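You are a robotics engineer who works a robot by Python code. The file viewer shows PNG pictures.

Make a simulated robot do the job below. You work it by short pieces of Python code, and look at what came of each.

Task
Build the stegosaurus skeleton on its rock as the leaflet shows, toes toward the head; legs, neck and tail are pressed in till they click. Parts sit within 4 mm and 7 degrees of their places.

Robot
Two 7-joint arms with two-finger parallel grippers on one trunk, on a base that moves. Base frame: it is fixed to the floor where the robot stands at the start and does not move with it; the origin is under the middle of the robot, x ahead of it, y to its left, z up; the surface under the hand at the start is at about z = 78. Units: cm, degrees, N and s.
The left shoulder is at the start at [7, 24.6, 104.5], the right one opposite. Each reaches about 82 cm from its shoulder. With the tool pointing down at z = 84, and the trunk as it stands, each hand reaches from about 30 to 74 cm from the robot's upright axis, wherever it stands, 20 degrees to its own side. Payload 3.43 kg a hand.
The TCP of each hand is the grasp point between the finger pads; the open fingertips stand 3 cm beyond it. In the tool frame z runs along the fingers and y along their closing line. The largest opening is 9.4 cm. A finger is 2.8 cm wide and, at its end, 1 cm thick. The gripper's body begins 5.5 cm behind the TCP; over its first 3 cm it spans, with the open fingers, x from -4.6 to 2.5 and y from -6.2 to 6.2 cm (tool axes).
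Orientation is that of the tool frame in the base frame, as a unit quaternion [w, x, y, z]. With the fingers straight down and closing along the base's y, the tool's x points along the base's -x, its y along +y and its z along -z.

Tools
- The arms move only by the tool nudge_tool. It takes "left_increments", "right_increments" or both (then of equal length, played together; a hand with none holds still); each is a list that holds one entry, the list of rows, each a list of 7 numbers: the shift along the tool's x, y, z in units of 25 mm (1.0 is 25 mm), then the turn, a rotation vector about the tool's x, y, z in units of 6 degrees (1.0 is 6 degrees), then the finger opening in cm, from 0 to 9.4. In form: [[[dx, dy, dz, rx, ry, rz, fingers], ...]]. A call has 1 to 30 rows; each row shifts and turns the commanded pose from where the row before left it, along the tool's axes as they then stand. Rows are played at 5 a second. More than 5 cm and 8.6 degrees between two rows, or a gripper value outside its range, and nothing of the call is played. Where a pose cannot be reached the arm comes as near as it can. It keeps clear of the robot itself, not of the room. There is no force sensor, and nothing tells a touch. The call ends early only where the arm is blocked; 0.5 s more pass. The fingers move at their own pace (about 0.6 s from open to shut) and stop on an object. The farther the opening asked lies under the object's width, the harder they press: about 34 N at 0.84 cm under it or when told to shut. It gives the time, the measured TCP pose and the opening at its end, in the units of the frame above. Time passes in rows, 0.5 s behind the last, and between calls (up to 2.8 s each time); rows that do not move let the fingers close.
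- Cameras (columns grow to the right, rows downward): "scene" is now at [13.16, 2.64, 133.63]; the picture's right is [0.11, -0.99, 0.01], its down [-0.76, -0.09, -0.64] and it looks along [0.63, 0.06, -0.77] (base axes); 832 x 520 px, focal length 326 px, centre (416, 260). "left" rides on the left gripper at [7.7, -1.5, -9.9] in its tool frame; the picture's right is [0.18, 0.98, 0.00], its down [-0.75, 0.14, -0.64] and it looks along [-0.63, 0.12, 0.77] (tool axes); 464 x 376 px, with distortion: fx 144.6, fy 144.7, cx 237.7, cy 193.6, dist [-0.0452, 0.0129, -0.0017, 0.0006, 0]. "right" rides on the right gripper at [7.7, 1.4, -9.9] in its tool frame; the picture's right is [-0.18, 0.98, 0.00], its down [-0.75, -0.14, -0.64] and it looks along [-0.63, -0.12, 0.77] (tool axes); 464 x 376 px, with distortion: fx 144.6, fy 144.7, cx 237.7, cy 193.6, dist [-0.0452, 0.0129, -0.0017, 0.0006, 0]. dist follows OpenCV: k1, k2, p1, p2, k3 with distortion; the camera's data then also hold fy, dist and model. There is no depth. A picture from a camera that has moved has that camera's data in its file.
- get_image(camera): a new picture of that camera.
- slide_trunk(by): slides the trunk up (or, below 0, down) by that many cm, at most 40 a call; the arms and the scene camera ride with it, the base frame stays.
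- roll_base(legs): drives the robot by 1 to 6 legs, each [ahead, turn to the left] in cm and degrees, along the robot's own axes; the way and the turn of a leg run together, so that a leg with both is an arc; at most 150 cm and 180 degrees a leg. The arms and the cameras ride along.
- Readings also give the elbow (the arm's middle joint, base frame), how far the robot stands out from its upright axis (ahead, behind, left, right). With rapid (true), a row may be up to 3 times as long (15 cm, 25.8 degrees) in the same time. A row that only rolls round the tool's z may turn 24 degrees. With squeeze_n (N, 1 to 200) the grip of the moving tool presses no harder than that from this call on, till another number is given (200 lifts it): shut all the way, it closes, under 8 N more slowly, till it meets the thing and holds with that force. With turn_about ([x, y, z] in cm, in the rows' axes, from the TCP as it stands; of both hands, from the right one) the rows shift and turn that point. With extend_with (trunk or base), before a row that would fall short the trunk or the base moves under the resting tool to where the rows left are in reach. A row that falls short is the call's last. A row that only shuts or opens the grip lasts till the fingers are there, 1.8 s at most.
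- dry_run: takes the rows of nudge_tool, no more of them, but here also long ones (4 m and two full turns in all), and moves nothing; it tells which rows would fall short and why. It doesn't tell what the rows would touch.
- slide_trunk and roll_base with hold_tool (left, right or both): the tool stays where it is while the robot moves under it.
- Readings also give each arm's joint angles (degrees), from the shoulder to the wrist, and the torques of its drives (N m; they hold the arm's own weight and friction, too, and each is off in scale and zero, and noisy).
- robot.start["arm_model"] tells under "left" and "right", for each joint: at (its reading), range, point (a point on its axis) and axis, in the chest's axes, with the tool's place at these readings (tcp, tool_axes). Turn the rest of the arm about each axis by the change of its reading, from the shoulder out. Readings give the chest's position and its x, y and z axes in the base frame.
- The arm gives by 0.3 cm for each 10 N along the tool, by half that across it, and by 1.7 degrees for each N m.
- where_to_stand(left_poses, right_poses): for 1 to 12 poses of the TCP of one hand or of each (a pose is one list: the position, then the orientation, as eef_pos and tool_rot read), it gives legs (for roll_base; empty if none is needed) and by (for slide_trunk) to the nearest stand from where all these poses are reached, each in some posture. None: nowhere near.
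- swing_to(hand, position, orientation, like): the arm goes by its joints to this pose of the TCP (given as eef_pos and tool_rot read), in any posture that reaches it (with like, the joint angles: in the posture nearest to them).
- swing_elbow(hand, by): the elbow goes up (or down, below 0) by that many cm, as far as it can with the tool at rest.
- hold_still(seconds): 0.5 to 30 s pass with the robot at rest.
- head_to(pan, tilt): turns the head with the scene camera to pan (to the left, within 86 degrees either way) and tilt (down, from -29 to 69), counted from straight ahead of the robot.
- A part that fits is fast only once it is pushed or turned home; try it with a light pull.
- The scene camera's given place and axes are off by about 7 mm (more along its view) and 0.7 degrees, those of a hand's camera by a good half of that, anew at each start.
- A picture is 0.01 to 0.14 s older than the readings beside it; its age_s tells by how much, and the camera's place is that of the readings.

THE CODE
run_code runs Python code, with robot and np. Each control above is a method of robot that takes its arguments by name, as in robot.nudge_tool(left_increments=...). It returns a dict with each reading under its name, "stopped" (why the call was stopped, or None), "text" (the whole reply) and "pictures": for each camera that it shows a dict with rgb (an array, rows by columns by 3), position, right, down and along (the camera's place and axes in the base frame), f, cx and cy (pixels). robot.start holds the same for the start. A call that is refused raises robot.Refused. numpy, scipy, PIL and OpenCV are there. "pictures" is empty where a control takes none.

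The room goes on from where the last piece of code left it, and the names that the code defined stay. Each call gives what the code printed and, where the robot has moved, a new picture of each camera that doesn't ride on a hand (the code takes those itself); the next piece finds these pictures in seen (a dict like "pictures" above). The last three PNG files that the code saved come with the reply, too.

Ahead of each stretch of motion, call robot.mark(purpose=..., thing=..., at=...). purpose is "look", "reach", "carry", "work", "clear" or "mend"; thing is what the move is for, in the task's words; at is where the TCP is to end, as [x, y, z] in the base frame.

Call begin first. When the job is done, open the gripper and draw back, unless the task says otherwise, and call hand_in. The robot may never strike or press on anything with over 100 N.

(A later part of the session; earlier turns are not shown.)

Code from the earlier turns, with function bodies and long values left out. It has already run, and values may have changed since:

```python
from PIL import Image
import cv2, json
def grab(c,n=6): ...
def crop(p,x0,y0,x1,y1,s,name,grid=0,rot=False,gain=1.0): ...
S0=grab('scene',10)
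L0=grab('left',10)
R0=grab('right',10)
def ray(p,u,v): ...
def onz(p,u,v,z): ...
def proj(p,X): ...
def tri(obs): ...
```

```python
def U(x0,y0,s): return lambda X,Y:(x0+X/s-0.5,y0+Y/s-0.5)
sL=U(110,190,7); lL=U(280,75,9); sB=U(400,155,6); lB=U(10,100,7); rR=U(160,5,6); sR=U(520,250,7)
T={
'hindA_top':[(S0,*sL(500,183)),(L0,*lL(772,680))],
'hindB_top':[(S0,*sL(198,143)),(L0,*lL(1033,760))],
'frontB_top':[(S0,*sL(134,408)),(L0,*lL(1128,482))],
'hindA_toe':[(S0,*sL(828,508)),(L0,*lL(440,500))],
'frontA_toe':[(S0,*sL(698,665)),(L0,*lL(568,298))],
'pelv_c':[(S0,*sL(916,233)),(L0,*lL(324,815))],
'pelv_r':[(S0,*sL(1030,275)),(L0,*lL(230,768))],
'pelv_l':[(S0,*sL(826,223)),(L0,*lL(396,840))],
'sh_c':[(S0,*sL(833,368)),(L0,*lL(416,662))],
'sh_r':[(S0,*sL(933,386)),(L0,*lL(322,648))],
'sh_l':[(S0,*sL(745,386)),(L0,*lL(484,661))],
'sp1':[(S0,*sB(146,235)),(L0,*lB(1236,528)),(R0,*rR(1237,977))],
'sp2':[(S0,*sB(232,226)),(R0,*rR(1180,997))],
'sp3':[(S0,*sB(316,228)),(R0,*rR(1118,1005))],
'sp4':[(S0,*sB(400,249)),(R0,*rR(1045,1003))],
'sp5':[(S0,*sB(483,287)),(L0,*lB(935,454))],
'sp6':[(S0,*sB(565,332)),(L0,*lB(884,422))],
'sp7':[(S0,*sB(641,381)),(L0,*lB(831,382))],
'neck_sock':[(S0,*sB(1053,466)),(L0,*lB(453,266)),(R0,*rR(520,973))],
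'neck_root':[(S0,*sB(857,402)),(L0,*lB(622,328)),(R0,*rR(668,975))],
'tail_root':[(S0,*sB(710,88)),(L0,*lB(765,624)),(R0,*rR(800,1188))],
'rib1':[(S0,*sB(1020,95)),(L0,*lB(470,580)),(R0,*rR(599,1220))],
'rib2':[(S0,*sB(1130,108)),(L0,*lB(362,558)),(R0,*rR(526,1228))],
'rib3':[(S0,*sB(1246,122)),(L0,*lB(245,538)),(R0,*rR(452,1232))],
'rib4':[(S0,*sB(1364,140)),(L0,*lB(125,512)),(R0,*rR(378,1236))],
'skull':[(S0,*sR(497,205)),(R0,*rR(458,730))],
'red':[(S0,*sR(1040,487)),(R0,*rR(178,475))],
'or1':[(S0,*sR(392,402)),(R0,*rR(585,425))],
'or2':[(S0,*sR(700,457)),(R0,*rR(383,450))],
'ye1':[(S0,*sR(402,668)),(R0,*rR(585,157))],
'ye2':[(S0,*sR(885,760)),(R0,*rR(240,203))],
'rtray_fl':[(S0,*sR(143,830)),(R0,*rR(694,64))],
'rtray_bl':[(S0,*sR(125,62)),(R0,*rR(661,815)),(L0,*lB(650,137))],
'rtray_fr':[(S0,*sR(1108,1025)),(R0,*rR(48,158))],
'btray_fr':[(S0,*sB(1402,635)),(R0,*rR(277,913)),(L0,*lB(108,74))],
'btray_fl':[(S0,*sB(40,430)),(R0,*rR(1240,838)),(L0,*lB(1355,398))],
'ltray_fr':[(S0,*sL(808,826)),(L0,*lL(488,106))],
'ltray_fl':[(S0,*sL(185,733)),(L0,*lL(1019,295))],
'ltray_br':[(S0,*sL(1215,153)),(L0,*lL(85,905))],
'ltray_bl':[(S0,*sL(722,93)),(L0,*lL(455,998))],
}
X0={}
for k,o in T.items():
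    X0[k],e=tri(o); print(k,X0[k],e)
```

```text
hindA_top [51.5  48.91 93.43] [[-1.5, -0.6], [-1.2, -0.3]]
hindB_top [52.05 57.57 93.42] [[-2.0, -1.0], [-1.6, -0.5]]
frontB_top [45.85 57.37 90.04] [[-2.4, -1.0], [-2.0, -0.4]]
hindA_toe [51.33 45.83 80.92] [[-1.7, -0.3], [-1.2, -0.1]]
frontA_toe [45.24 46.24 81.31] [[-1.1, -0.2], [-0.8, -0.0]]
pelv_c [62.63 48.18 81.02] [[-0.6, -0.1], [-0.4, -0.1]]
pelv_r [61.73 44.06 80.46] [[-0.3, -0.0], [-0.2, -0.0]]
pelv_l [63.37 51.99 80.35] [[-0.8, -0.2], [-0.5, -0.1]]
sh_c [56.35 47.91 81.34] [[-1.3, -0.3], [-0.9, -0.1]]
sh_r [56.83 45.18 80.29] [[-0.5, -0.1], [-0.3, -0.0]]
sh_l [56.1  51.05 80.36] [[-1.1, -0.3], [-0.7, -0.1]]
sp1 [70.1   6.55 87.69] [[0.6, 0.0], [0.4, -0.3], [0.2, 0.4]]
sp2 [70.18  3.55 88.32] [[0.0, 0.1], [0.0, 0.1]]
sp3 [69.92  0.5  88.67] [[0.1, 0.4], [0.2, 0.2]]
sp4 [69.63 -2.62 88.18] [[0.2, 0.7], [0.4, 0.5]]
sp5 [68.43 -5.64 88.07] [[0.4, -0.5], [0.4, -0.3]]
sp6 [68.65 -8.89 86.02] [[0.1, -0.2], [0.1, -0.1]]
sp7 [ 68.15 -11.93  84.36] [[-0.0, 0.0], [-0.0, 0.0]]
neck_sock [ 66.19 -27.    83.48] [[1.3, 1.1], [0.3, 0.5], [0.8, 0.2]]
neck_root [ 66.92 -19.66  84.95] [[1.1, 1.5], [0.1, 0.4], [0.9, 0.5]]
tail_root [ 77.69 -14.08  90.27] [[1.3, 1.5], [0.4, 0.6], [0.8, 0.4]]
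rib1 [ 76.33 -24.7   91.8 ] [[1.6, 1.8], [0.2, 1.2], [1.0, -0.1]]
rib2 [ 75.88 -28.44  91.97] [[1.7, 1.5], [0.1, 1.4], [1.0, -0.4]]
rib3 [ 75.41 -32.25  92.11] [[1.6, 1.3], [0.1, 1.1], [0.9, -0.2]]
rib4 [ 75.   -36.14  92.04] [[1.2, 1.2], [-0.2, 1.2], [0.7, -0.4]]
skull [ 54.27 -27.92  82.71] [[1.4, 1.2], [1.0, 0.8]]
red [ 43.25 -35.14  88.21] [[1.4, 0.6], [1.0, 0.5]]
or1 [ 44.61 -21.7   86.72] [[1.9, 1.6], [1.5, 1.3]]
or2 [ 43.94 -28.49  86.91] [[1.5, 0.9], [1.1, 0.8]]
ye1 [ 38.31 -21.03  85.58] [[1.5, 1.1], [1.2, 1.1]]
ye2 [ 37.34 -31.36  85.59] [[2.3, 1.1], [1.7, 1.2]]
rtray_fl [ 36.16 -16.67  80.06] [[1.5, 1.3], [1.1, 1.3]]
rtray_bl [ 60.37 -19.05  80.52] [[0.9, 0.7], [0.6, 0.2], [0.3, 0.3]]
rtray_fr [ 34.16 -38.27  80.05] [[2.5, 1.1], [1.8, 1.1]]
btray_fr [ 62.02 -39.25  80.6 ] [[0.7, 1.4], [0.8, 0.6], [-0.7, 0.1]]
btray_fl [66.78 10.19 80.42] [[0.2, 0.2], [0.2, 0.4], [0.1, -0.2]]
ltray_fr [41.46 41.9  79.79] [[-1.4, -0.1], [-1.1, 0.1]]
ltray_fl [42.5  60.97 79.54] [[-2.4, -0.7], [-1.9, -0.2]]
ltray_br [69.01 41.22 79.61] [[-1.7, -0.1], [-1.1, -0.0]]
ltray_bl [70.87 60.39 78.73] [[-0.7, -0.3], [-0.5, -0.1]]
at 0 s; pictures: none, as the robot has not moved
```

```python
from scipy.spatial.transform import Rotation as Rot
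RD=np.diag([-1.,1,-1])
def Ry(psi): return Rot.from_euler('z',psi,degrees=True).as_matrix()@RD
def q_of(R): x,y,z,w=Rot.from_matrix(R).as_quat(); return [float(w),float(x),float(y),float(z)]
def R_of(q): return Rot.from_quat([q[1],q[2],q[3],q[0]]).as_matrix()
def pose(p,psi): return [float(a) for a in p]+q_of(Ry(psi))
LP=[pose((51.5,49,92),0),pose((52,57.5,92),0),pose((45.8,57.4,89),0),pose((62.6,48,83),90),pose((62.6,48,83),-90),pose((45.5,1.8,92),0),pose((52.5,21,104),0),pose((48,1.8,100),0)]
RP=[pose((69.5,-2.6,89),-90),pose((75,-36,93),0),pose((76,-24.7,100),0),pose((77.7,-14,91),-90),pose((77.7,-14,98),-90),pose((37.3,-31,86),-90),pose((38.3,-21,86),-90),pose((48.5,20,108),-90),pose((48.5,33,106),-90),pose((48.5,11,112),-90),pose((48.5,16,108),0)]
for a in [dict(left_poses=LP),dict(right_poses=RP),dict(left_poses=LP,right_poses=RP)]:
    try: print(robot.where_to_stand(**a)['text'])
    except Exception as e: print('ERR',e)
for p in RP:
    print(p[:3],robot.where_to_stand(right_poses=[p])['text'])
```

```text
legs: [[0.0, 45.0], [10.61, 0.0], [0.0, -45.0]]
by: 0.0
legs: [[0.0, 45.0], [31.82, 0.0], [0.0, -15.0]]
by: 0.0
legs: None
by: None
[69.5, -2.6, 89.0] legs: [[0.0, 26.6], [16.77, 0.0], [0.0, -26.6]]
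by: 0.0
[75.0, -36.0, 93.0] legs: [[22.5, 0.0]]
by: 0.0
[76.0, -24.7, 100.0] legs: [[22.5, 0.0]]
by: 0.0
[77.7, -14.0, 91.0] legs: [[22.5, 0.0]]
by: 0.0
[77.7, -14.0, 98.0] legs: [[0.0, 18.4], [23.72, 0.0], [0.0, -18.4]]
by: 0.0
[37.3, -31.0, 86.0] legs: []
by: 0.0
[38.3, -21.0, 86.0] legs: []
by: 0.0
[48.5, 20.0, 108.0] legs: [[0.0, 63.4], [16.77, 0.0], [0.0, -63.4]]
by: 0.0
[48.5, 33.0, 106.0] legs: [[0.0, 56.3], [27.04, 0.0], [0.0, -56.3]]
by: 0.0
[48.5, 11.0, 112.0] legs: [[0.0, 45.0], [10.61, 0.0], [0.0, -45.0]]
by: 10.0
[48.5, 16.0, 108.0] legs: [[0.0, 45.0], [10.61, 0.0], [0.0, -45.0]]
by: 10.0
at 0 s; pictures: scene
```

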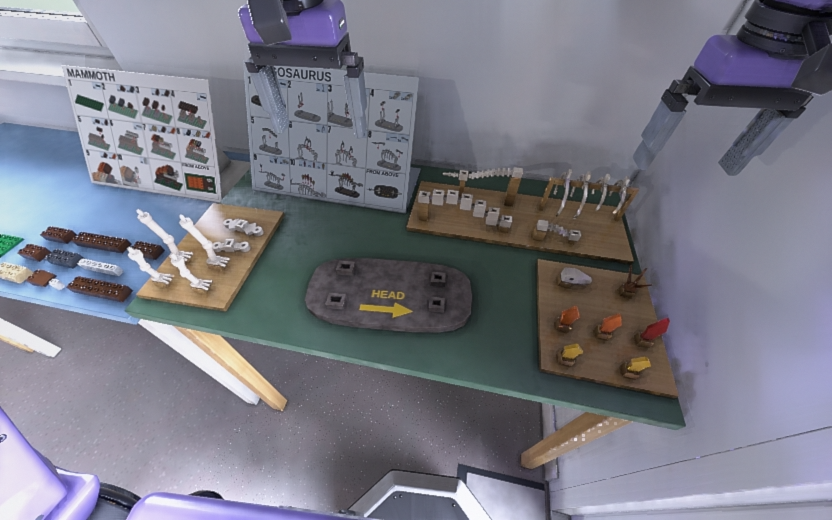

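```python
crop(S0,300,360,720,520,3,'a.png',grid=20,gain=1.3)
for n,(u,v,z) in dict(legfoot=(526,466,0),legfoot2=(522,456,0),legtop=(610,415,74),base1=(392,471,25),base2=(458,479,25),base1b=(392,471,35),g1=(459,464,0),g2=(544,484,0),g1b=(459,464,25),g2b=(544,484,25),wall=(543,405,0),wall2=(549,485,0),wall3=(555,515,0),lleg=(284,409,0)).items(): print(n,onz(S0,u,v,z))
AM=robot.start['arm_model']
def fk(hand,q):
    m=AM[hand]; Tm=np.eye(4); pts=[]
    for i in range(7):
        a=np.array(m['axis'][i]); a=a/np.linalg.norm(a); p=np.array(m['point'][i])
        pts.append(Tm[:3,:3]@p+Tm[:3,3])
        Rr=Rot.from_rotvec(a*np.radians(q[i]-m['at'][i])).as_matrix()
        Ti=np.eye(4); Ti[:3,:3]=Rr; Ti[:3,3]=p-Rr@p; Tm=Tm@Ti
    return Tm[:3,:3]@np.array(m['tcp'])+Tm[:3,3], Tm[:3,:3]@np.array(m['tool_axes']).T, np.array(pts)
for h in ['left','right']:
    for e in [2,20,30,144]:
        q=np.array(AM[h]['at']); q[3]=e
        p,R,pts=fk(h,q); print(h,e,np.linalg.norm(pts[5]-pts[1]))
print(robot.dry_run(left_increments=[[[0,0,1,0,0,0,9.4]]]))
```

```text
legfoot [ 34.7  -35.54   0.  ]
legfoot2 [ 37.63 -34.43   0.  ]
legtop [ 32.01 -29.56  74.  ]
base1 [25.17  9.38 25.  ]
base2 [25.38 -9.18 25.  ]
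base1b [24.07  8.76 35.  ]
g1 [ 32.64 -12.12   0.  ]
g2 [ 30.07 -41.12   0.  ]
g1b [29.   -9.36 25.  ]
g2b [ 26.91 -32.93  25.  ]
wall [ 56.15 -44.28   0.  ]
wall2 [ 29.97 -42.78   0.  ]
wall3 [ 21.96 -43.52   0.  ]
lleg [43.17 55.34  0.  ]
left 2 62.49752848600523
left 20 62.48967257329967
left 30 61.82230552972563
left 144 25.285407193804655
right 2 62.48820718689923
right 20 62.48089073769951
right 30 61.8139271743984
right 144 25.28579771942519
{'stopped': None, 'text': 'every row is in reach', 'every row is in reach': '', 'pictures': {}}
at 0 s; pictures: scene, a.png
```

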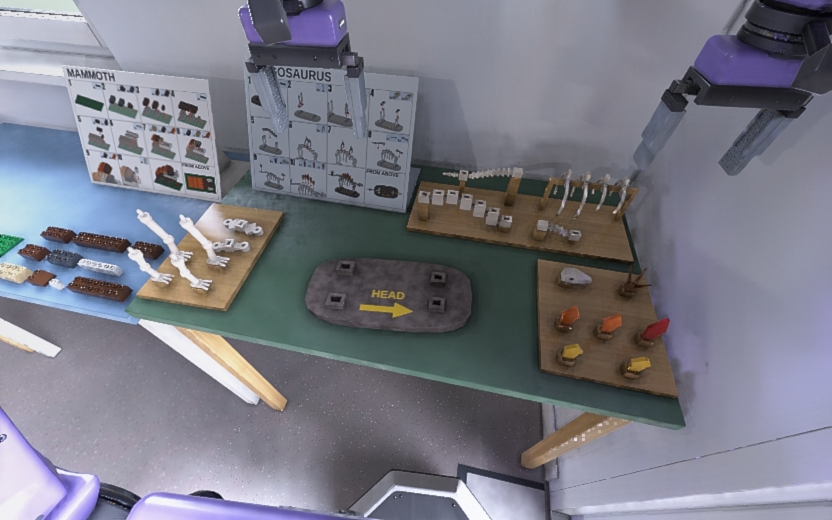

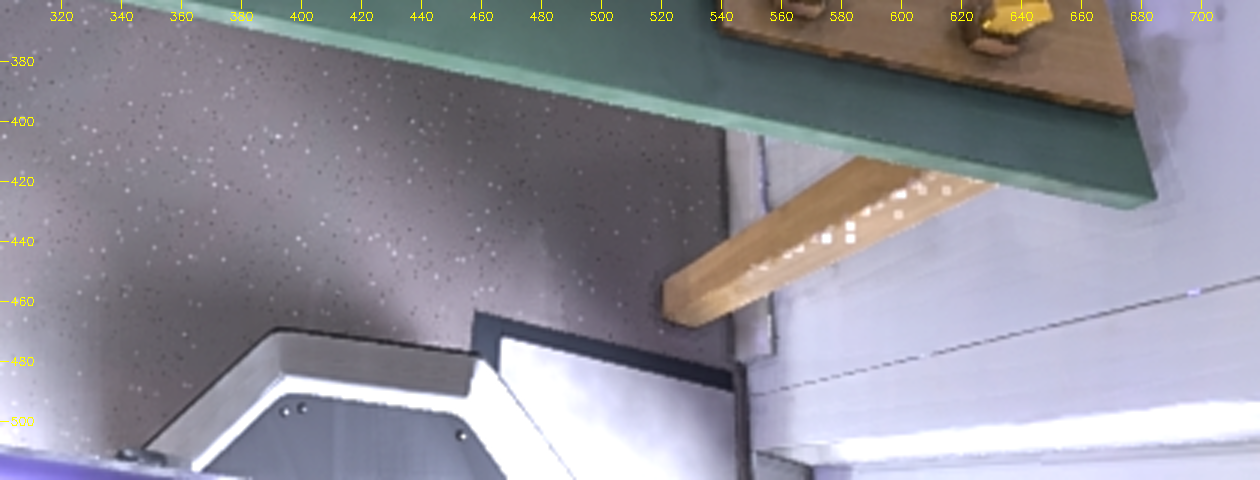

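```python
st=robot.start
def draw(p,segs,x0,y0,x1,y1,s,name,gain=1.0,grid=10,pts=(),col=(255,0,0)):
    crop(p,x0,y0,x1,y1,s,name,grid=grid,gain=gain)
    b=np.array(Image.open(name))
    for sg in segs:
        sg=np.array(sg,float)
        for a,c in zip(sg[:-1],sg[1:]):
            L=np.linspace(a,c,6); uv=(proj(p,L)-[x0,y0]+0.5)*s
            cv2.polylines(b,[np.round(uv*16).astype(np.int32)],False,col,1,cv2.LINE_AA,4)
    for X in pts:
        uv=(proj(p,X)[0]-[x0,y0]+0.5)*s
        cv2.drawMarker(b,(int(round(uv[0])),int(round(uv[1]))),(0,255,255),cv2.MARKER_CROSS,11,1)
    Image.fromarray(b).save(name)
def fingers(t,R,w):
    out=[]
    for sg in (1,-1):
        y=sg*w/2
        out.append([t+R@np.array(a) for a in [(1.4,y,-5.5),(1.4,y,3),(-1.4,y,3),(-1.4,y,-5.5)]])
        out.append([t+R@np.array(a) for a in [(1.4,y,3),(1.4,y+sg,3),(-1.4,y+sg,3),(-1.4,y,3)]])
        out.append([t+R@np.array(a) for a in [(1.4,y,0),(-1.4,y,0)]])
    return out
for h,p,n in [('left',L0,'a.png'),('right',R0,'b.png')]:
    t=np.array(st[h+'_eef_pos']);R=R_of(st[h+'_tool_rot'])
    print(h,R.T@(p['position']-t), R.T@p['right'],R.T@p['down'],R.T@p['along'])
    draw(p,fingers(t,R,9.4),100,135,380,270,6,n,gain=1.2)
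segs=[]
for h in ['left','right']: segs+=fingers(np.array(st[h+'_eef_pos']),R_of(st[h+'_tool_rot']),9.4)
draw(S0,segs,230,20,400,160,7,'c.png',gain=1.3)
draw(S0,segs,620,60,820,200,7,'d.png',gain=1.3)
a=Image.open('c.png');b=Image.open('d.png');c=Image.new('RGB',(a.width+b.width,a.height));c.paste(a,(0,0));c.paste(b,(a.width,0));c.save('c.png')
import os; os.remove('d.png')
```

```text
left [  7.54  -1.36 -10.02] [ 0.19  0.98 -0.  ] [-0.75  0.14 -0.64] [-0.63  0.12  0.77]
right [ 7.75  1.53 -9.87] [-0.18  0.98  0.  ] [-0.75 -0.14 -0.64] [-0.63 -0.12  0.77]
at 0 s; pictures: a.png, b.png
```

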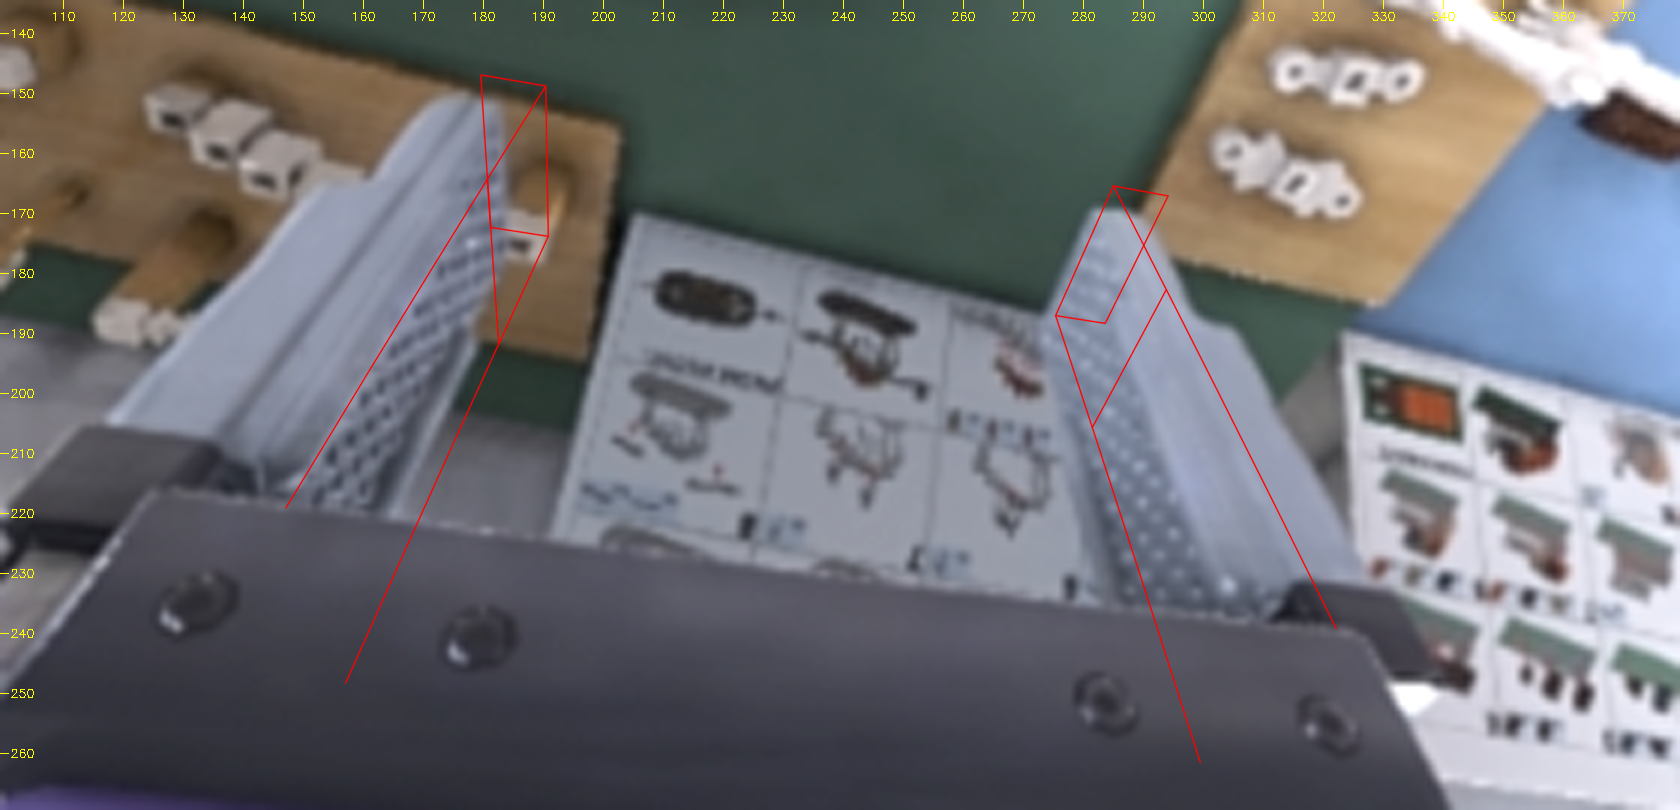

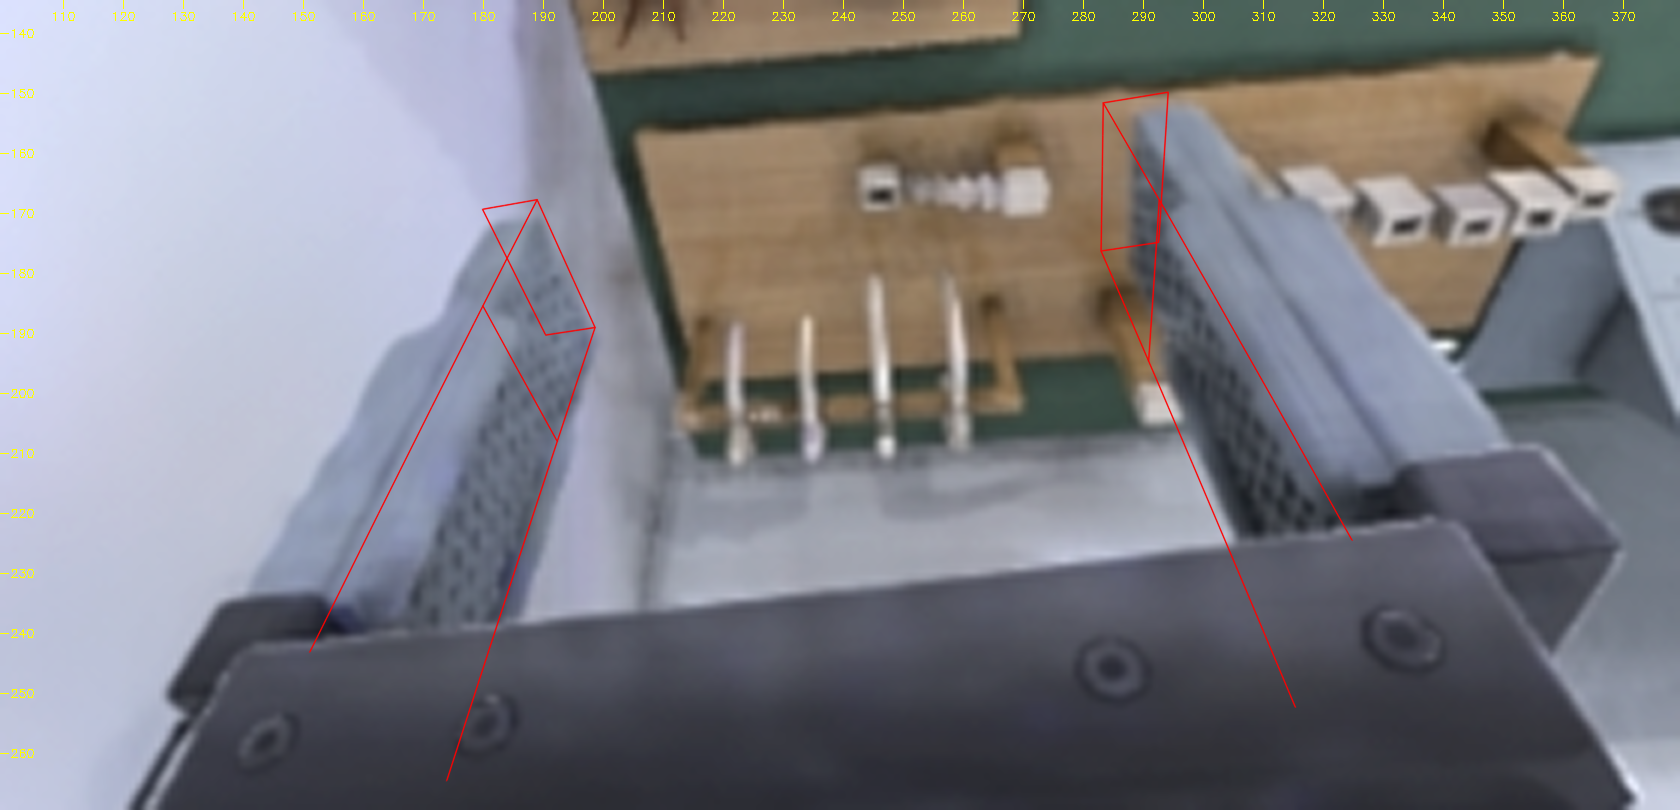

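View /workdir/runs/start0/c.png

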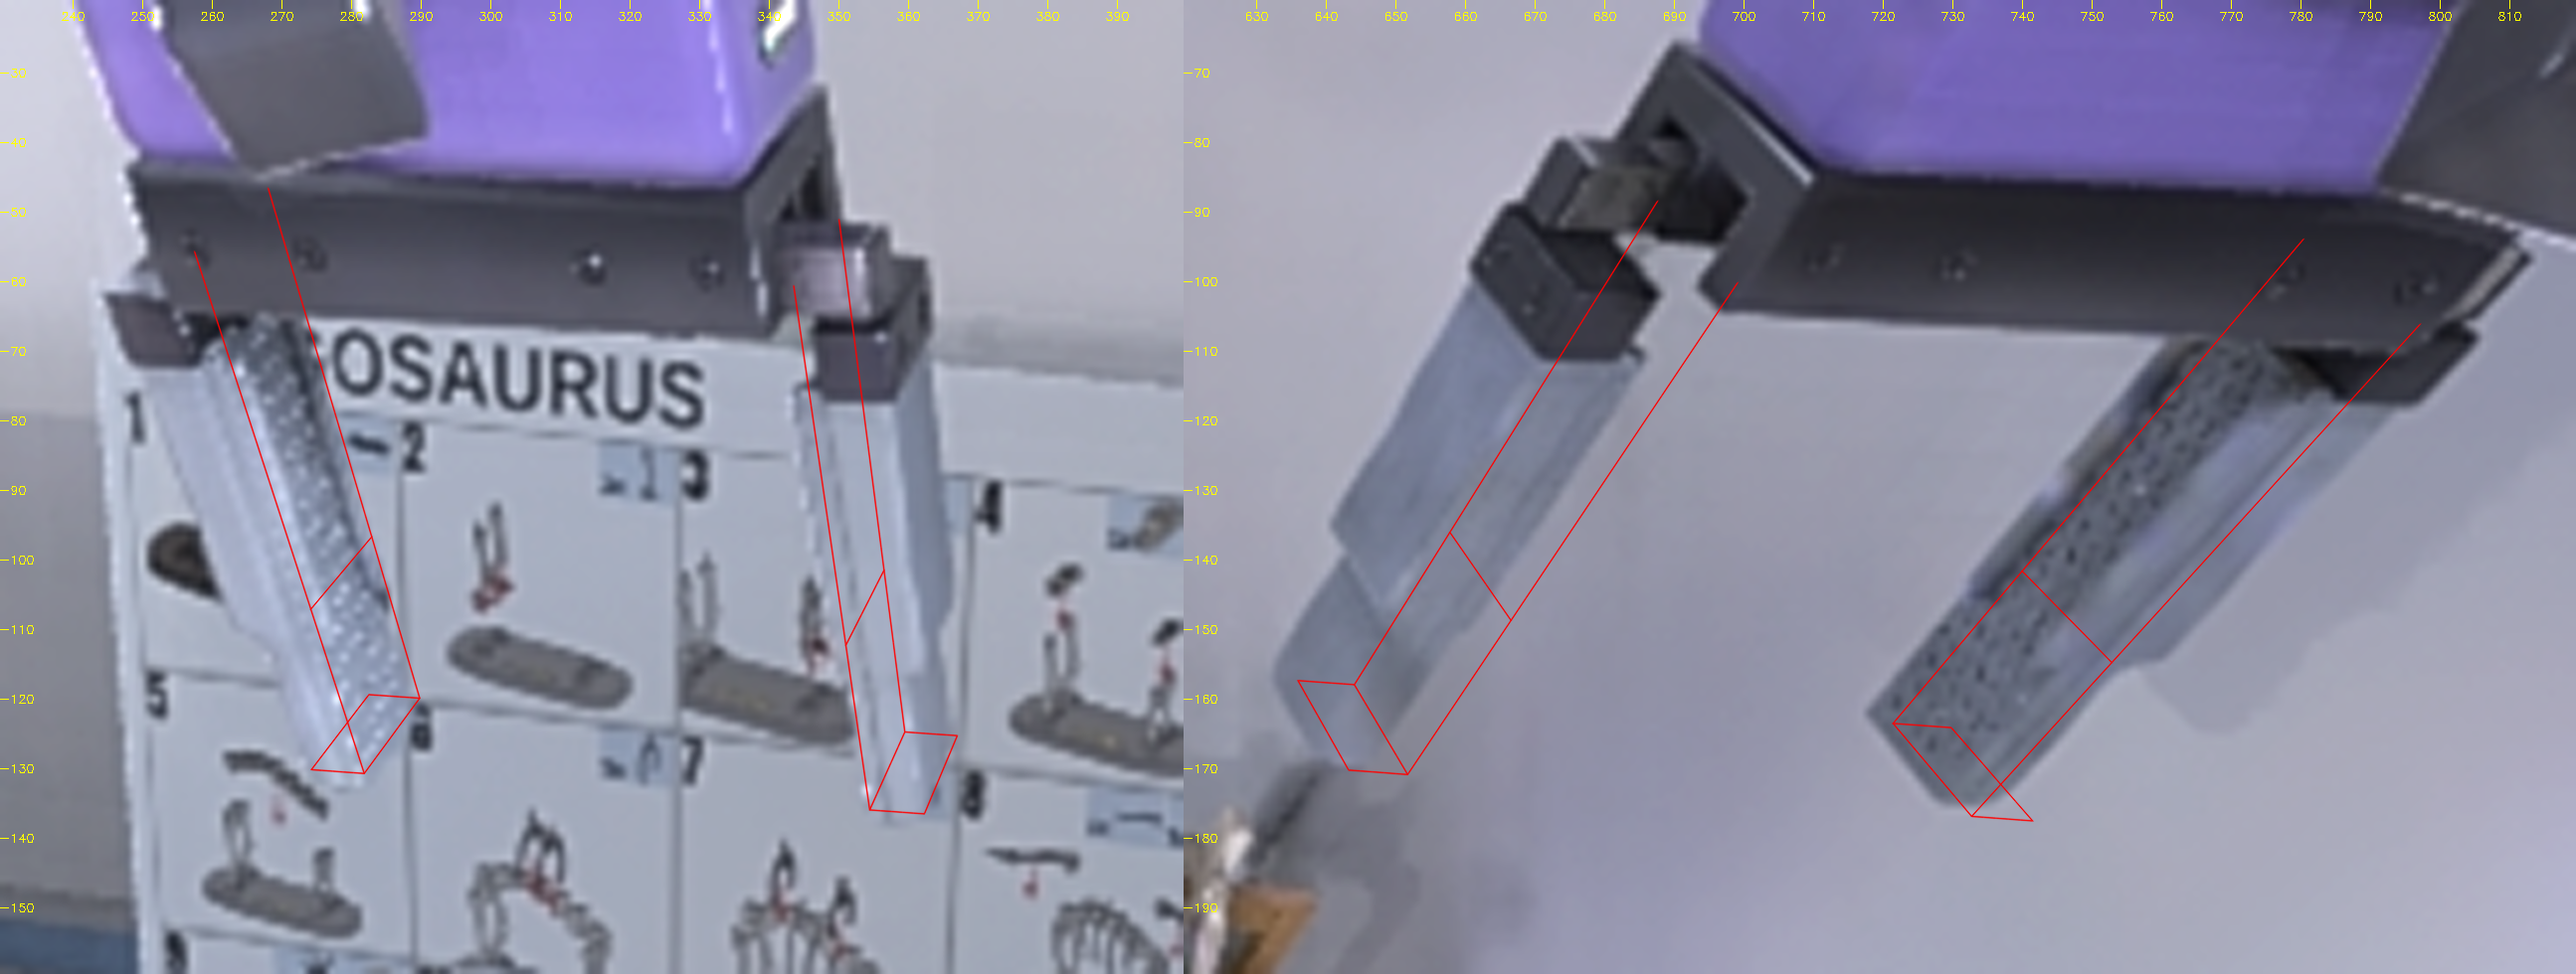

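```python
import os; print(os.getcwd(), os.listdir('.'))
r=robot.get_image(camera='left'); print(r['text']); print({k:v for k,v in r.items() if k not in('text','pictures')})
print({k:v for k,v in r['pictures']['left'].items() if k!='rgb'})
```

```text
/workdir/runs/start0 ['now.json', '.link', 'left0.png', '.new', 'a.png', '.mark', 'c.png', '.shown', 'right0.png', 'scene0.png', 'printed.txt', 'pics', 'b.png']
taken
{'stopped': None, 'taken': ''}
{'position': array([ 43.91,  17.64, 125.06]), 'right': array([-0.18,  0.98, -0.  ]), 'down': array([0.75, 0.14, 0.64]), 'along': array([ 0.63,  0.12, -0.77]), 'f': 144.6, 'cx': 237.7, 'cy': 193.6, 'fy': 144.7, 'dist': array([-0.05,  0.01, -0.  ,  0.  ,  0.  ]), 'model': 'radial', 'age_s': 0.115}
at 0 s; pictures: none, as the robot has not moved
```

```python
src=r'''
import numpy as np, cv2, pickle
from PIL import Image
from scipy.spatial.transform import Rotation as Rot
def plan(p0,R0,g0,wps,acc=35.,wmax=38.):
    """wps: dicts p,R,g,v (cm/s on the way there), r (blend radius at the point). returns list of (p,R,g) at 5 Hz"""
    K=0.35 # cm per degree, for the path length
    nodes=[np.r_[p0,0,0,0,g0]]; vs=[]; rs=[0]
    for w in wps:
        prev=nodes[-1]
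        p=np.array(w['p'],float) if w.get('p') is not None else prev[:3]
        rv=np.degrees(Rot.from_matrix(w['R']@R0.T).as_rotvec()) if w.get('R') is not None else prev[3:6]
        nodes.append(np.r_[p,rv,w['g'] if w.get('g') is not None else prev[6]]); vs.append(w.get('v',18.)); rs.append(w.get('r',0))
    def ln(d): return max(np.hypot(np.linalg.norm(d[:3]),K*np.linalg.norm(d[3:6])),1e-4)
    n=len(nodes); L=[ln(nodes[i+1]-nodes[i]) for i in range(n-1)]
    rs[-1]=0
    rr=[0]+[min(rs[i],L[i-1]*(0.9 if i==1 or rs[i-1]==0 else 0.5),L[i]*(0.9 if rs[i+1]==0 else 0.5)) for i in range(1,n-1)]+[0]
    P=[nodes[0]];V=[0.]
    for i in range(n-1):
        a=nodes[i]+(nodes[i+1]-nodes[i])*rr[i]/L[i]; b=nodes[i+1]-(nodes[i+1]-nodes[i])*rr[i+1]/L[i]
        m=max(int(ln(b-a)/0.02),4)
        for t in np.linspace(0,1,m+1)[1:]: P.append(a+(b-a)*t);V.append(vs[i])
        if i<n-2 and rr[i+1]>0:
            c=nodes[i+1]+(nodes[i+2]-nodes[i+1])*rr[i+1]/L[i+1]
            for t in np.linspace(0,1,101)[1:]:
                P.append((1-t)**2*b+2*t*(1-t)*nodes[i+1]+t*t*c); V.append(min(vs[i]*(1-t)+vs[i+1]*t,max(5,np.sqrt(acc*rr[i+1]))))
        elif i<n-2:
            d0=(nodes[i+1]-nodes[i])[:3]/L[i]; d1=(nodes[i+2]-nodes[i+1])[:3]/L[i+1]
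            if d0@d1<0.9: V[-1]=1.0
    P=np.array(P);V=np.array(V); d=np.diff(P,axis=0)
    ds=np.maximum(np.hypot(np.linalg.norm(d[:,:3],axis=1),K*np.linalg.norm(d[:,3:6],axis=1)),1e-7)
    da=np.linalg.norm(d[:,3:6],axis=1)
    V[1:]=np.minimum(V[1:],wmax*ds/np.maximum(da,1e-9)); V[0]=0;V[-1]=0
    for i in range(1,len(V)): V[i]=min(V[i],np.sqrt(V[i-1]**2+2*acc*ds[i-1]))
    for i in range(len(V)-2,-1,-1): V[i]=min(V[i],np.sqrt(V[i+1]**2+2*acc*ds[i]))
    T=np.r_[0,np.cumsum(ds/np.maximum((V[1:]+V[:-1])/2,1e-3))]
    N=max(int(np.ceil(T[-1]/0.2)),1); ts=np.linspace(0,T[-1],N+1)[1:]
    Q=np.stack([np.interp(ts,T,P[:,k]) for k in range(7)],1)
    return [(q[:3],Rot.from_rotvec(np.radians(q[3:6])).as_matrix()@R0,float(np.clip(q[6],0,9.4))) for q in Q]
def torows(p0,R0,path):
    rows=[]
    for p,R,g in path:
        rows.append([float(x) for x in np.r_[R0.T@(p-p0)/2.5,np.degrees(Rot.from_matrix(R0.T@R).as_rotvec())/6,g]]); p0,R0=p,R
    return rows
'''
open('mlib.py','w').write(src); exec(src)
CMD={h:dict(p=np.array(st[h+'_eef_pos']),R=Ry(0),g=9.4) for h in['left','right']}
LOG=[]; V={'S0':S0,'L0':L0,'R0':R0}
for k,c in [('S0','scene'),('L0','left'),('R0','right')]: V[k]['cam']=c; V[k]['rd']={a:b for a,b in st.items() if a not in('pictures','text','arm_model')}
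def W(p=None,psi=None,g=None,v=18.,r=0,R=None): return dict(p=p,R=(Ry(psi) if psi is not None else R),g=g,v=v,r=r)
def ypr(R):
    D=R@RD.T; e=Rot.from_matrix(D).as_euler('ZYX',degrees=True); psi=e[0]
    t=np.degrees(Rot.from_matrix(R@Ry(psi).T).as_rotvec()); return np.array([psi,t[0],t[1]])
def report(r,h):
    p=np.array(r[h+'_eef_pos']);R=R_of(r[h+'_tool_rot'])
    print(h,'t',r['time_s'],'pos',p,'cmd',CMD[h]['p'],'d',p-CMD[h]['p'],'yaw,tx,ty',ypr(R),'grip',r[h+'_grip_width'],'stopped',r['stopped'])
    print('   q',r[h+'_joint angles'],'tq',r[h+'_joint torques'])
def dry(h,wps):
    c=CMD[h]; path=plan(c['p'],c['R'],c['g'],wps); rows=torows(c['p'],c['R'],path)
    if len(rows)>30:
        idx=np.round(np.linspace(0,len(path)-1,30)).astype(int); rows=torows(c['p'],c['R'],[path[i] for i in idx])
    print(len(path),'rows:',robot.dry_run(**{h+'_increments':[rows]})['text'])
def play(h,path,**kw):
    global last
    c=CMD[h]
    for i in range(0,len(path),30):
        seg=path[i:i+30]; rows=torows(c['p'],c['R'],seg)
        r=robot.nudge_tool(**{h+'_increments':[rows]},**kw)
        c['p'],c['R'],c['g']=seg[-1][0].copy(),seg[-1][1].copy(),seg[-1][2]
        last=r; LOG.append(dict(h=h,cmd=(c['p'].copy(),c['R'].copy(),c['g']),rd={a:b for a,b in r.items() if a not in('pictures','text')},cams={k:{a:b for a,b in p.items() if a!='rgb'} for k,p in r['pictures'].items()}))
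        report(r,h)
        if r['stopped']: print(r['text']); break
    return r
def go(h,wps,**kw):
    c=CMD[h]; return play(h,plan(c['p'],c['R'],c['g'],wps),**kw)
def grip(h,g,n=1,**kw):
    c=CMD[h]; return play(h,[(c['p'],c['R'],g)]*n,**kw)
def snap(tag,cams=('scene','left')):
    for c in cams:
        p=dict(robot.get_image(camera=c)['pictures'][c]); p['cam']=c; p['rd']={a:b for a,b in last.items() if a not in('pictures','text')}
        p['cmd']={h:dict(p=CMD[h]['p'].copy(),R=CMD[h]['R'].copy(),g=CMD[h]['g']) for h in CMD}
        V[c[0].upper()+str(tag)]=p
wps=[W((51.5,48.9,100),-90,4.6)]
dry('left',wps)
c=CMD['left']; print(np.array(torows(c['p'],c['R'],plan(c['p'],c['R'],c['g'],wps))))
dry('left',wps+[W((51.5,48.9,92)),W((51.5,48.9,99)),W((52.5,20.8,99)),W((52.5,20.8,94)),W((52,57.5,100)),W((52,57.5,92)),W((45.5,57.5,88)),W((45.5,1.8,90)),W((62.6,48,83),-102),W((48.5,20.8,99),0)])
```

```text
16 rows: every row is in reach
[[-0.    0.17  0.08  0.    0.    0.21  9.33]
 [ 0.01  0.5   0.25  0.    0.    0.63  9.13]
 [ 0.07  0.82  0.41  0.    0.    1.03  8.8 ]
 [ 0.17  0.88  0.45  0.    0.    1.13  8.44]
 [ 0.28  0.86  0.45  0.    0.    1.13  8.08]
 [ 0.38  0.82  0.45  0.    0.    1.13  7.72]
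 [ 0.47  0.77  0.45  0.    0.    1.13  7.36]
 [ 0.56  0.71  0.45  0.    0.    1.13  7.  ]
 [ 0.64  0.64  0.45  0.    0.    1.13  6.64]
 [ 0.71  0.56  0.45  0.    0.    1.13  6.28]
 [ 0.77  0.47  0.45  0.    0.    1.13  5.92]
 [ 0.82  0.38  0.45  0.    0.    1.13  5.56]
 [ 0.86  0.28  0.45  0.    0.    1.13  5.2 ]
 [ 0.81  0.16  0.41  0.    0.    1.03  4.87]
 [ 0.5   0.04  0.25  0.    0.    0.63  4.67]
 [ 0.17  0.    0.08  0.    0.    0.21  4.6 ]]
110 rows: every row is in reach
at 0 s; pictures: scene
```

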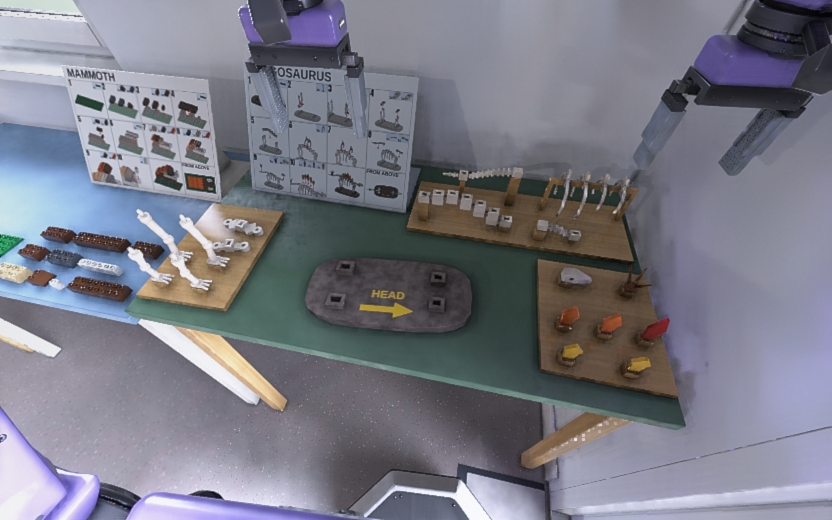

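```python
def quant(path,g0):
    out=[];g=g0; gs=[x[2] for x in path]
    for i,(p,R,gg) in enumerate(path):
        # next value at which the opening rests
        j=i
        while j+1<len(gs) and abs(gs[j+1]-gs[j])>1e-6 and (gs[j+1]-gs[j])*(gg-g)>0: j+=1
        if abs(gg-g)>=0.35: g=gg if abs(gs[j]-gg)>=0.35 else gs[j]
        elif j==i and abs(gg-g)>1e-6 and i==len(path)-1: g=gg
        out.append((p,R,g))
    return out
def go(h,wps,**kw):
    c=CMD[h]; return play(h,quant(plan(c['p'],c['R'],c['g'],wps),c['g']),**kw)
robot.mark(purpose='reach',thing='first hind leg',at=[51.5,48.9,100])
r=go('left',[W((51.5,48.9,100),-90,4.6)])
print(r['text']); print(r['pictures'].keys())
snap(1)
crop(V['L1'],0,0,464,260,3,'a.png',grid=20)
crop(V['S1'],240,55,425,220,7,'b.png',gain=1.4)
```

```text
left t 4.3 pos [51.52 48.71 99.96] cmd [ 51.5  48.9 100. ] d [ 0.02 -0.19 -0.04] yaw,tx,ty [-89.92  -0.24   0.24] grip 4.6 stopped None
   q [152.5, 52.0, 21.4, 78.3, -22.7, -104.9, -53.4] tq [13.3, -11.05, 6.28, -4.33, -0.04, -0.06, -0.01]
time_s: 4.3
left_eef_pos: [51.52, 48.71, 99.96]
left_tool_rot: [0.0, 0.707, 0.708, -0.003]
left_grip_width: 4.6
left_joint angles: [152.5, 52.0, 21.4, 78.3, -22.7, -104.9, -53.4]
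left_joint torques: [13.3, -11.05, 6.28, -4.33, -0.04, -0.06, -0.01]
left_elbow: [18.37, 46.47, 119.9]
right_eef_pos: [51.35, -27.19, 113.29]
right_tool_rot: [-0.001, 0.0, 1.0, 0.0]
right_grip_width: 9.41
right_joint angles: [164.0, 5.1, -1.2, 78.2, 28.5, -103.6, 30.1]
right_joint torques: [15.42, -0.67, -0.07, -6.29, 0.03, 0.07, -0.1]
right_elbow: [17.52, -27.32, 131.3]
left joints allow a turn about the tool's z of: [130.0, -280.0]
trunk travel left (down, up): [-62.5, 21.5]
robot x, y, heading: [-0.12, -0.15, -0.0]
stands out: [57.6, 27.2, 59.2, 33.3]
chest position: [0.01, 1.4, 104.61]
chest axes: [[1.0, 0.0, -0.0001], [0.0, 0.9999, -0.0131], [0.0001, 0.0131, 0.9999]]
head pan, tilt: [6.4, 50.3]
dict_keys([])
at 4 s; pictures: scene, a.png, b.png
```

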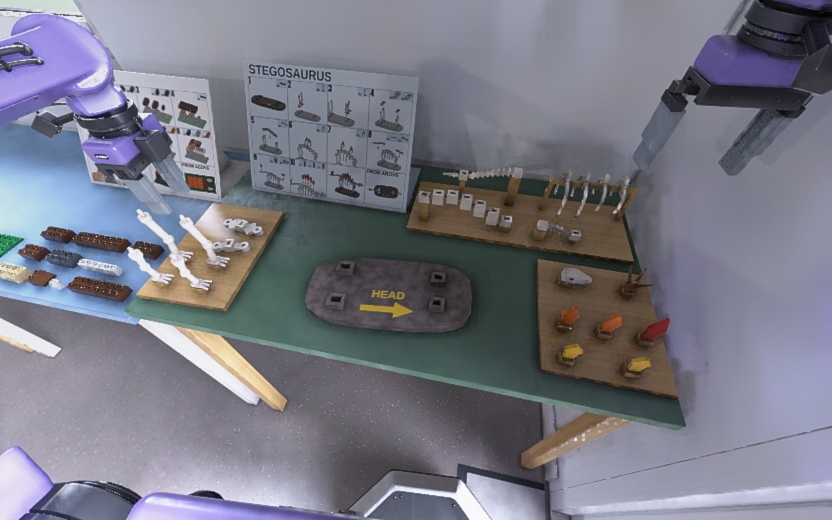

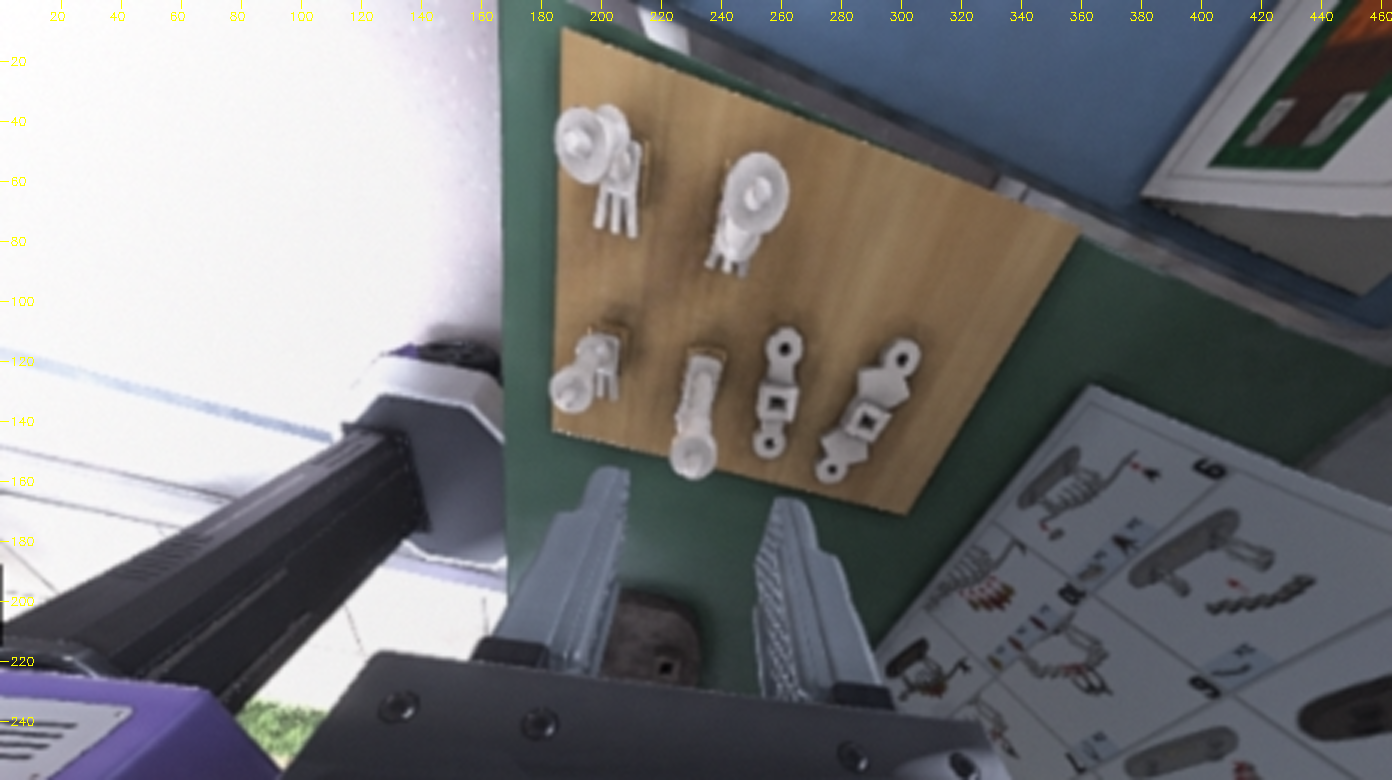

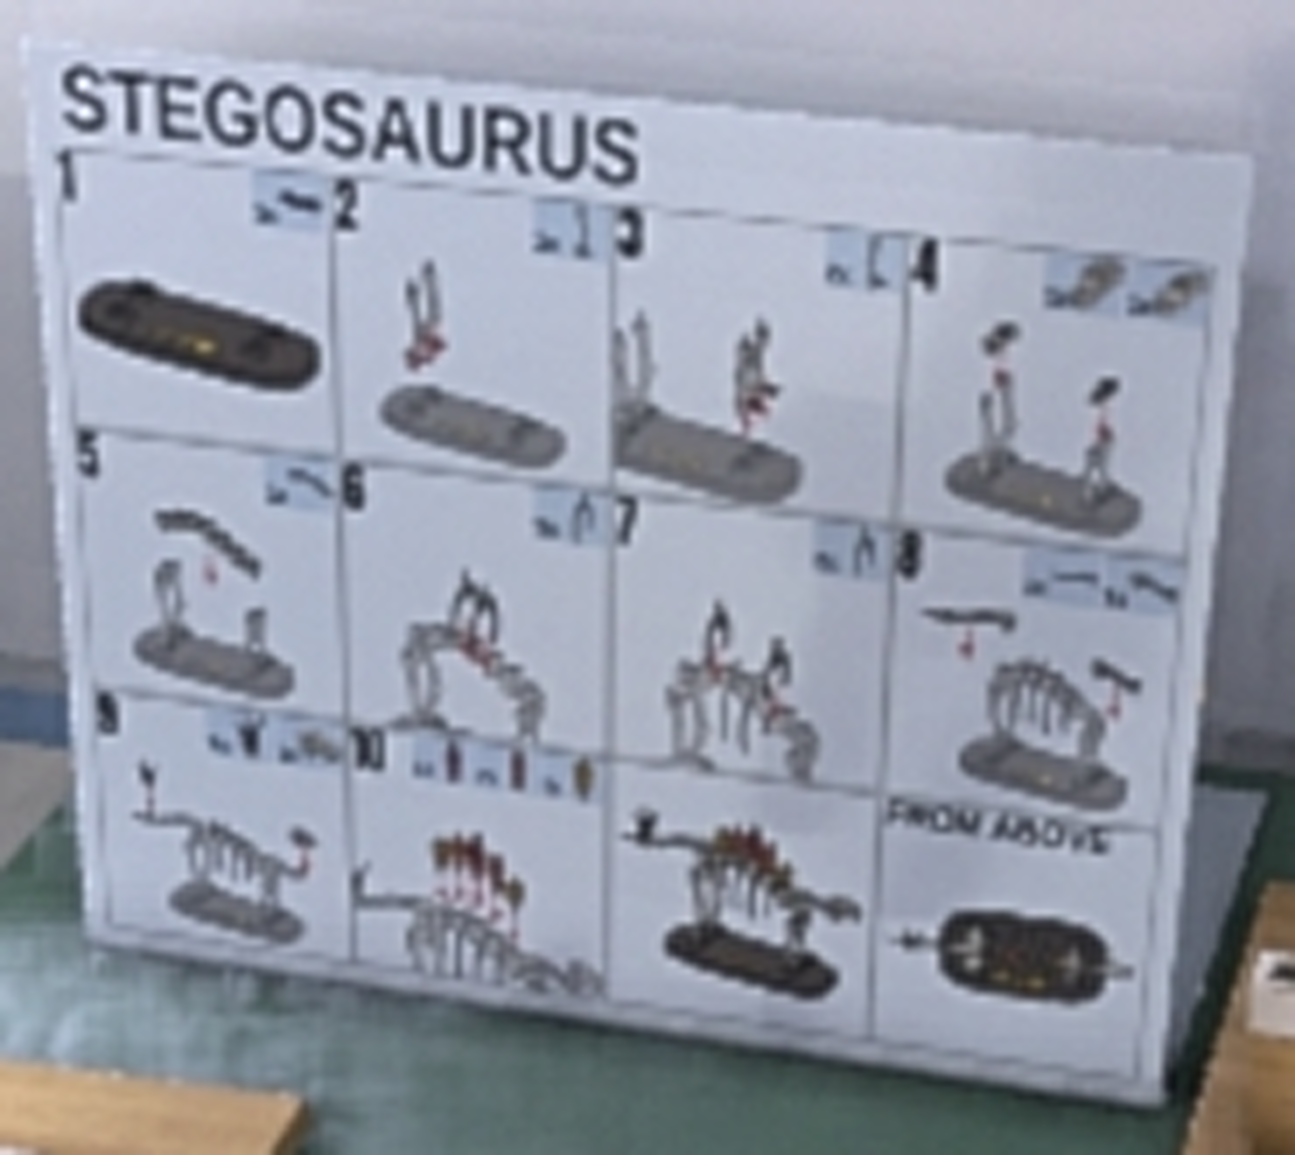

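```python
np.set_printoptions(precision=3,suppress=True,linewidth=160)
def camrel(p):
    h=p['cam'];t=np.array(p['rd'][h+'_eef_pos']);R=R_of(p['rd'][h+'_tool_rot'])
    return R.T@(p['position']-t), R.T@p['right'],R.T@p['down'],R.T@p['along']
print(camrel(V['L0']));print(camrel(V['L1']))
print(V['S0']['position'],V['S1']['position'],V['S0']['along'],V['S1']['along'])
snap(1,['right']); print(camrel(V['R0']));print(camrel(V['R1'])); print(V['R0']['position'],V['R1']['position'])
crop(V['L1'],175,100,315,200,10,'a.png',grid=10)
crop(V['L1'],175,0,285,100,10,'b.png',grid=10)
```

```text
(array([  7.545,  -1.36 , -10.017]), array([ 0.187,  0.982, -0.001]), array([-0.754,  0.143, -0.642]), array([-0.63 ,  0.121,  0.767]))
(array([  7.779,  -1.271, -10.018]), array([ 0.184,  0.983, -0.001]), array([-0.754,  0.14 , -0.641]), array([-0.63 ,  0.119,  0.767]))
[ 13.16   2.64 133.63] [ 13.16   2.66 133.62] [ 0.635  0.061 -0.77 ] [ 0.635  0.061 -0.77 ]
(array([ 7.75 ,  1.53 , -9.875]), array([-0.183,  0.983,  0.   ]), array([-0.753, -0.14 , -0.643]), array([-0.632, -0.118,  0.766]))
(array([ 7.74 ,  1.54 , -9.885]), array([-0.183,  0.983,  0.001]), array([-0.753, -0.139, -0.643]), array([-0.632, -0.119,  0.766]))
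[ 43.63 -25.69 123.19] [ 43.63 -25.65 123.19]
at 4 s; pictures: a.png, b.png
```

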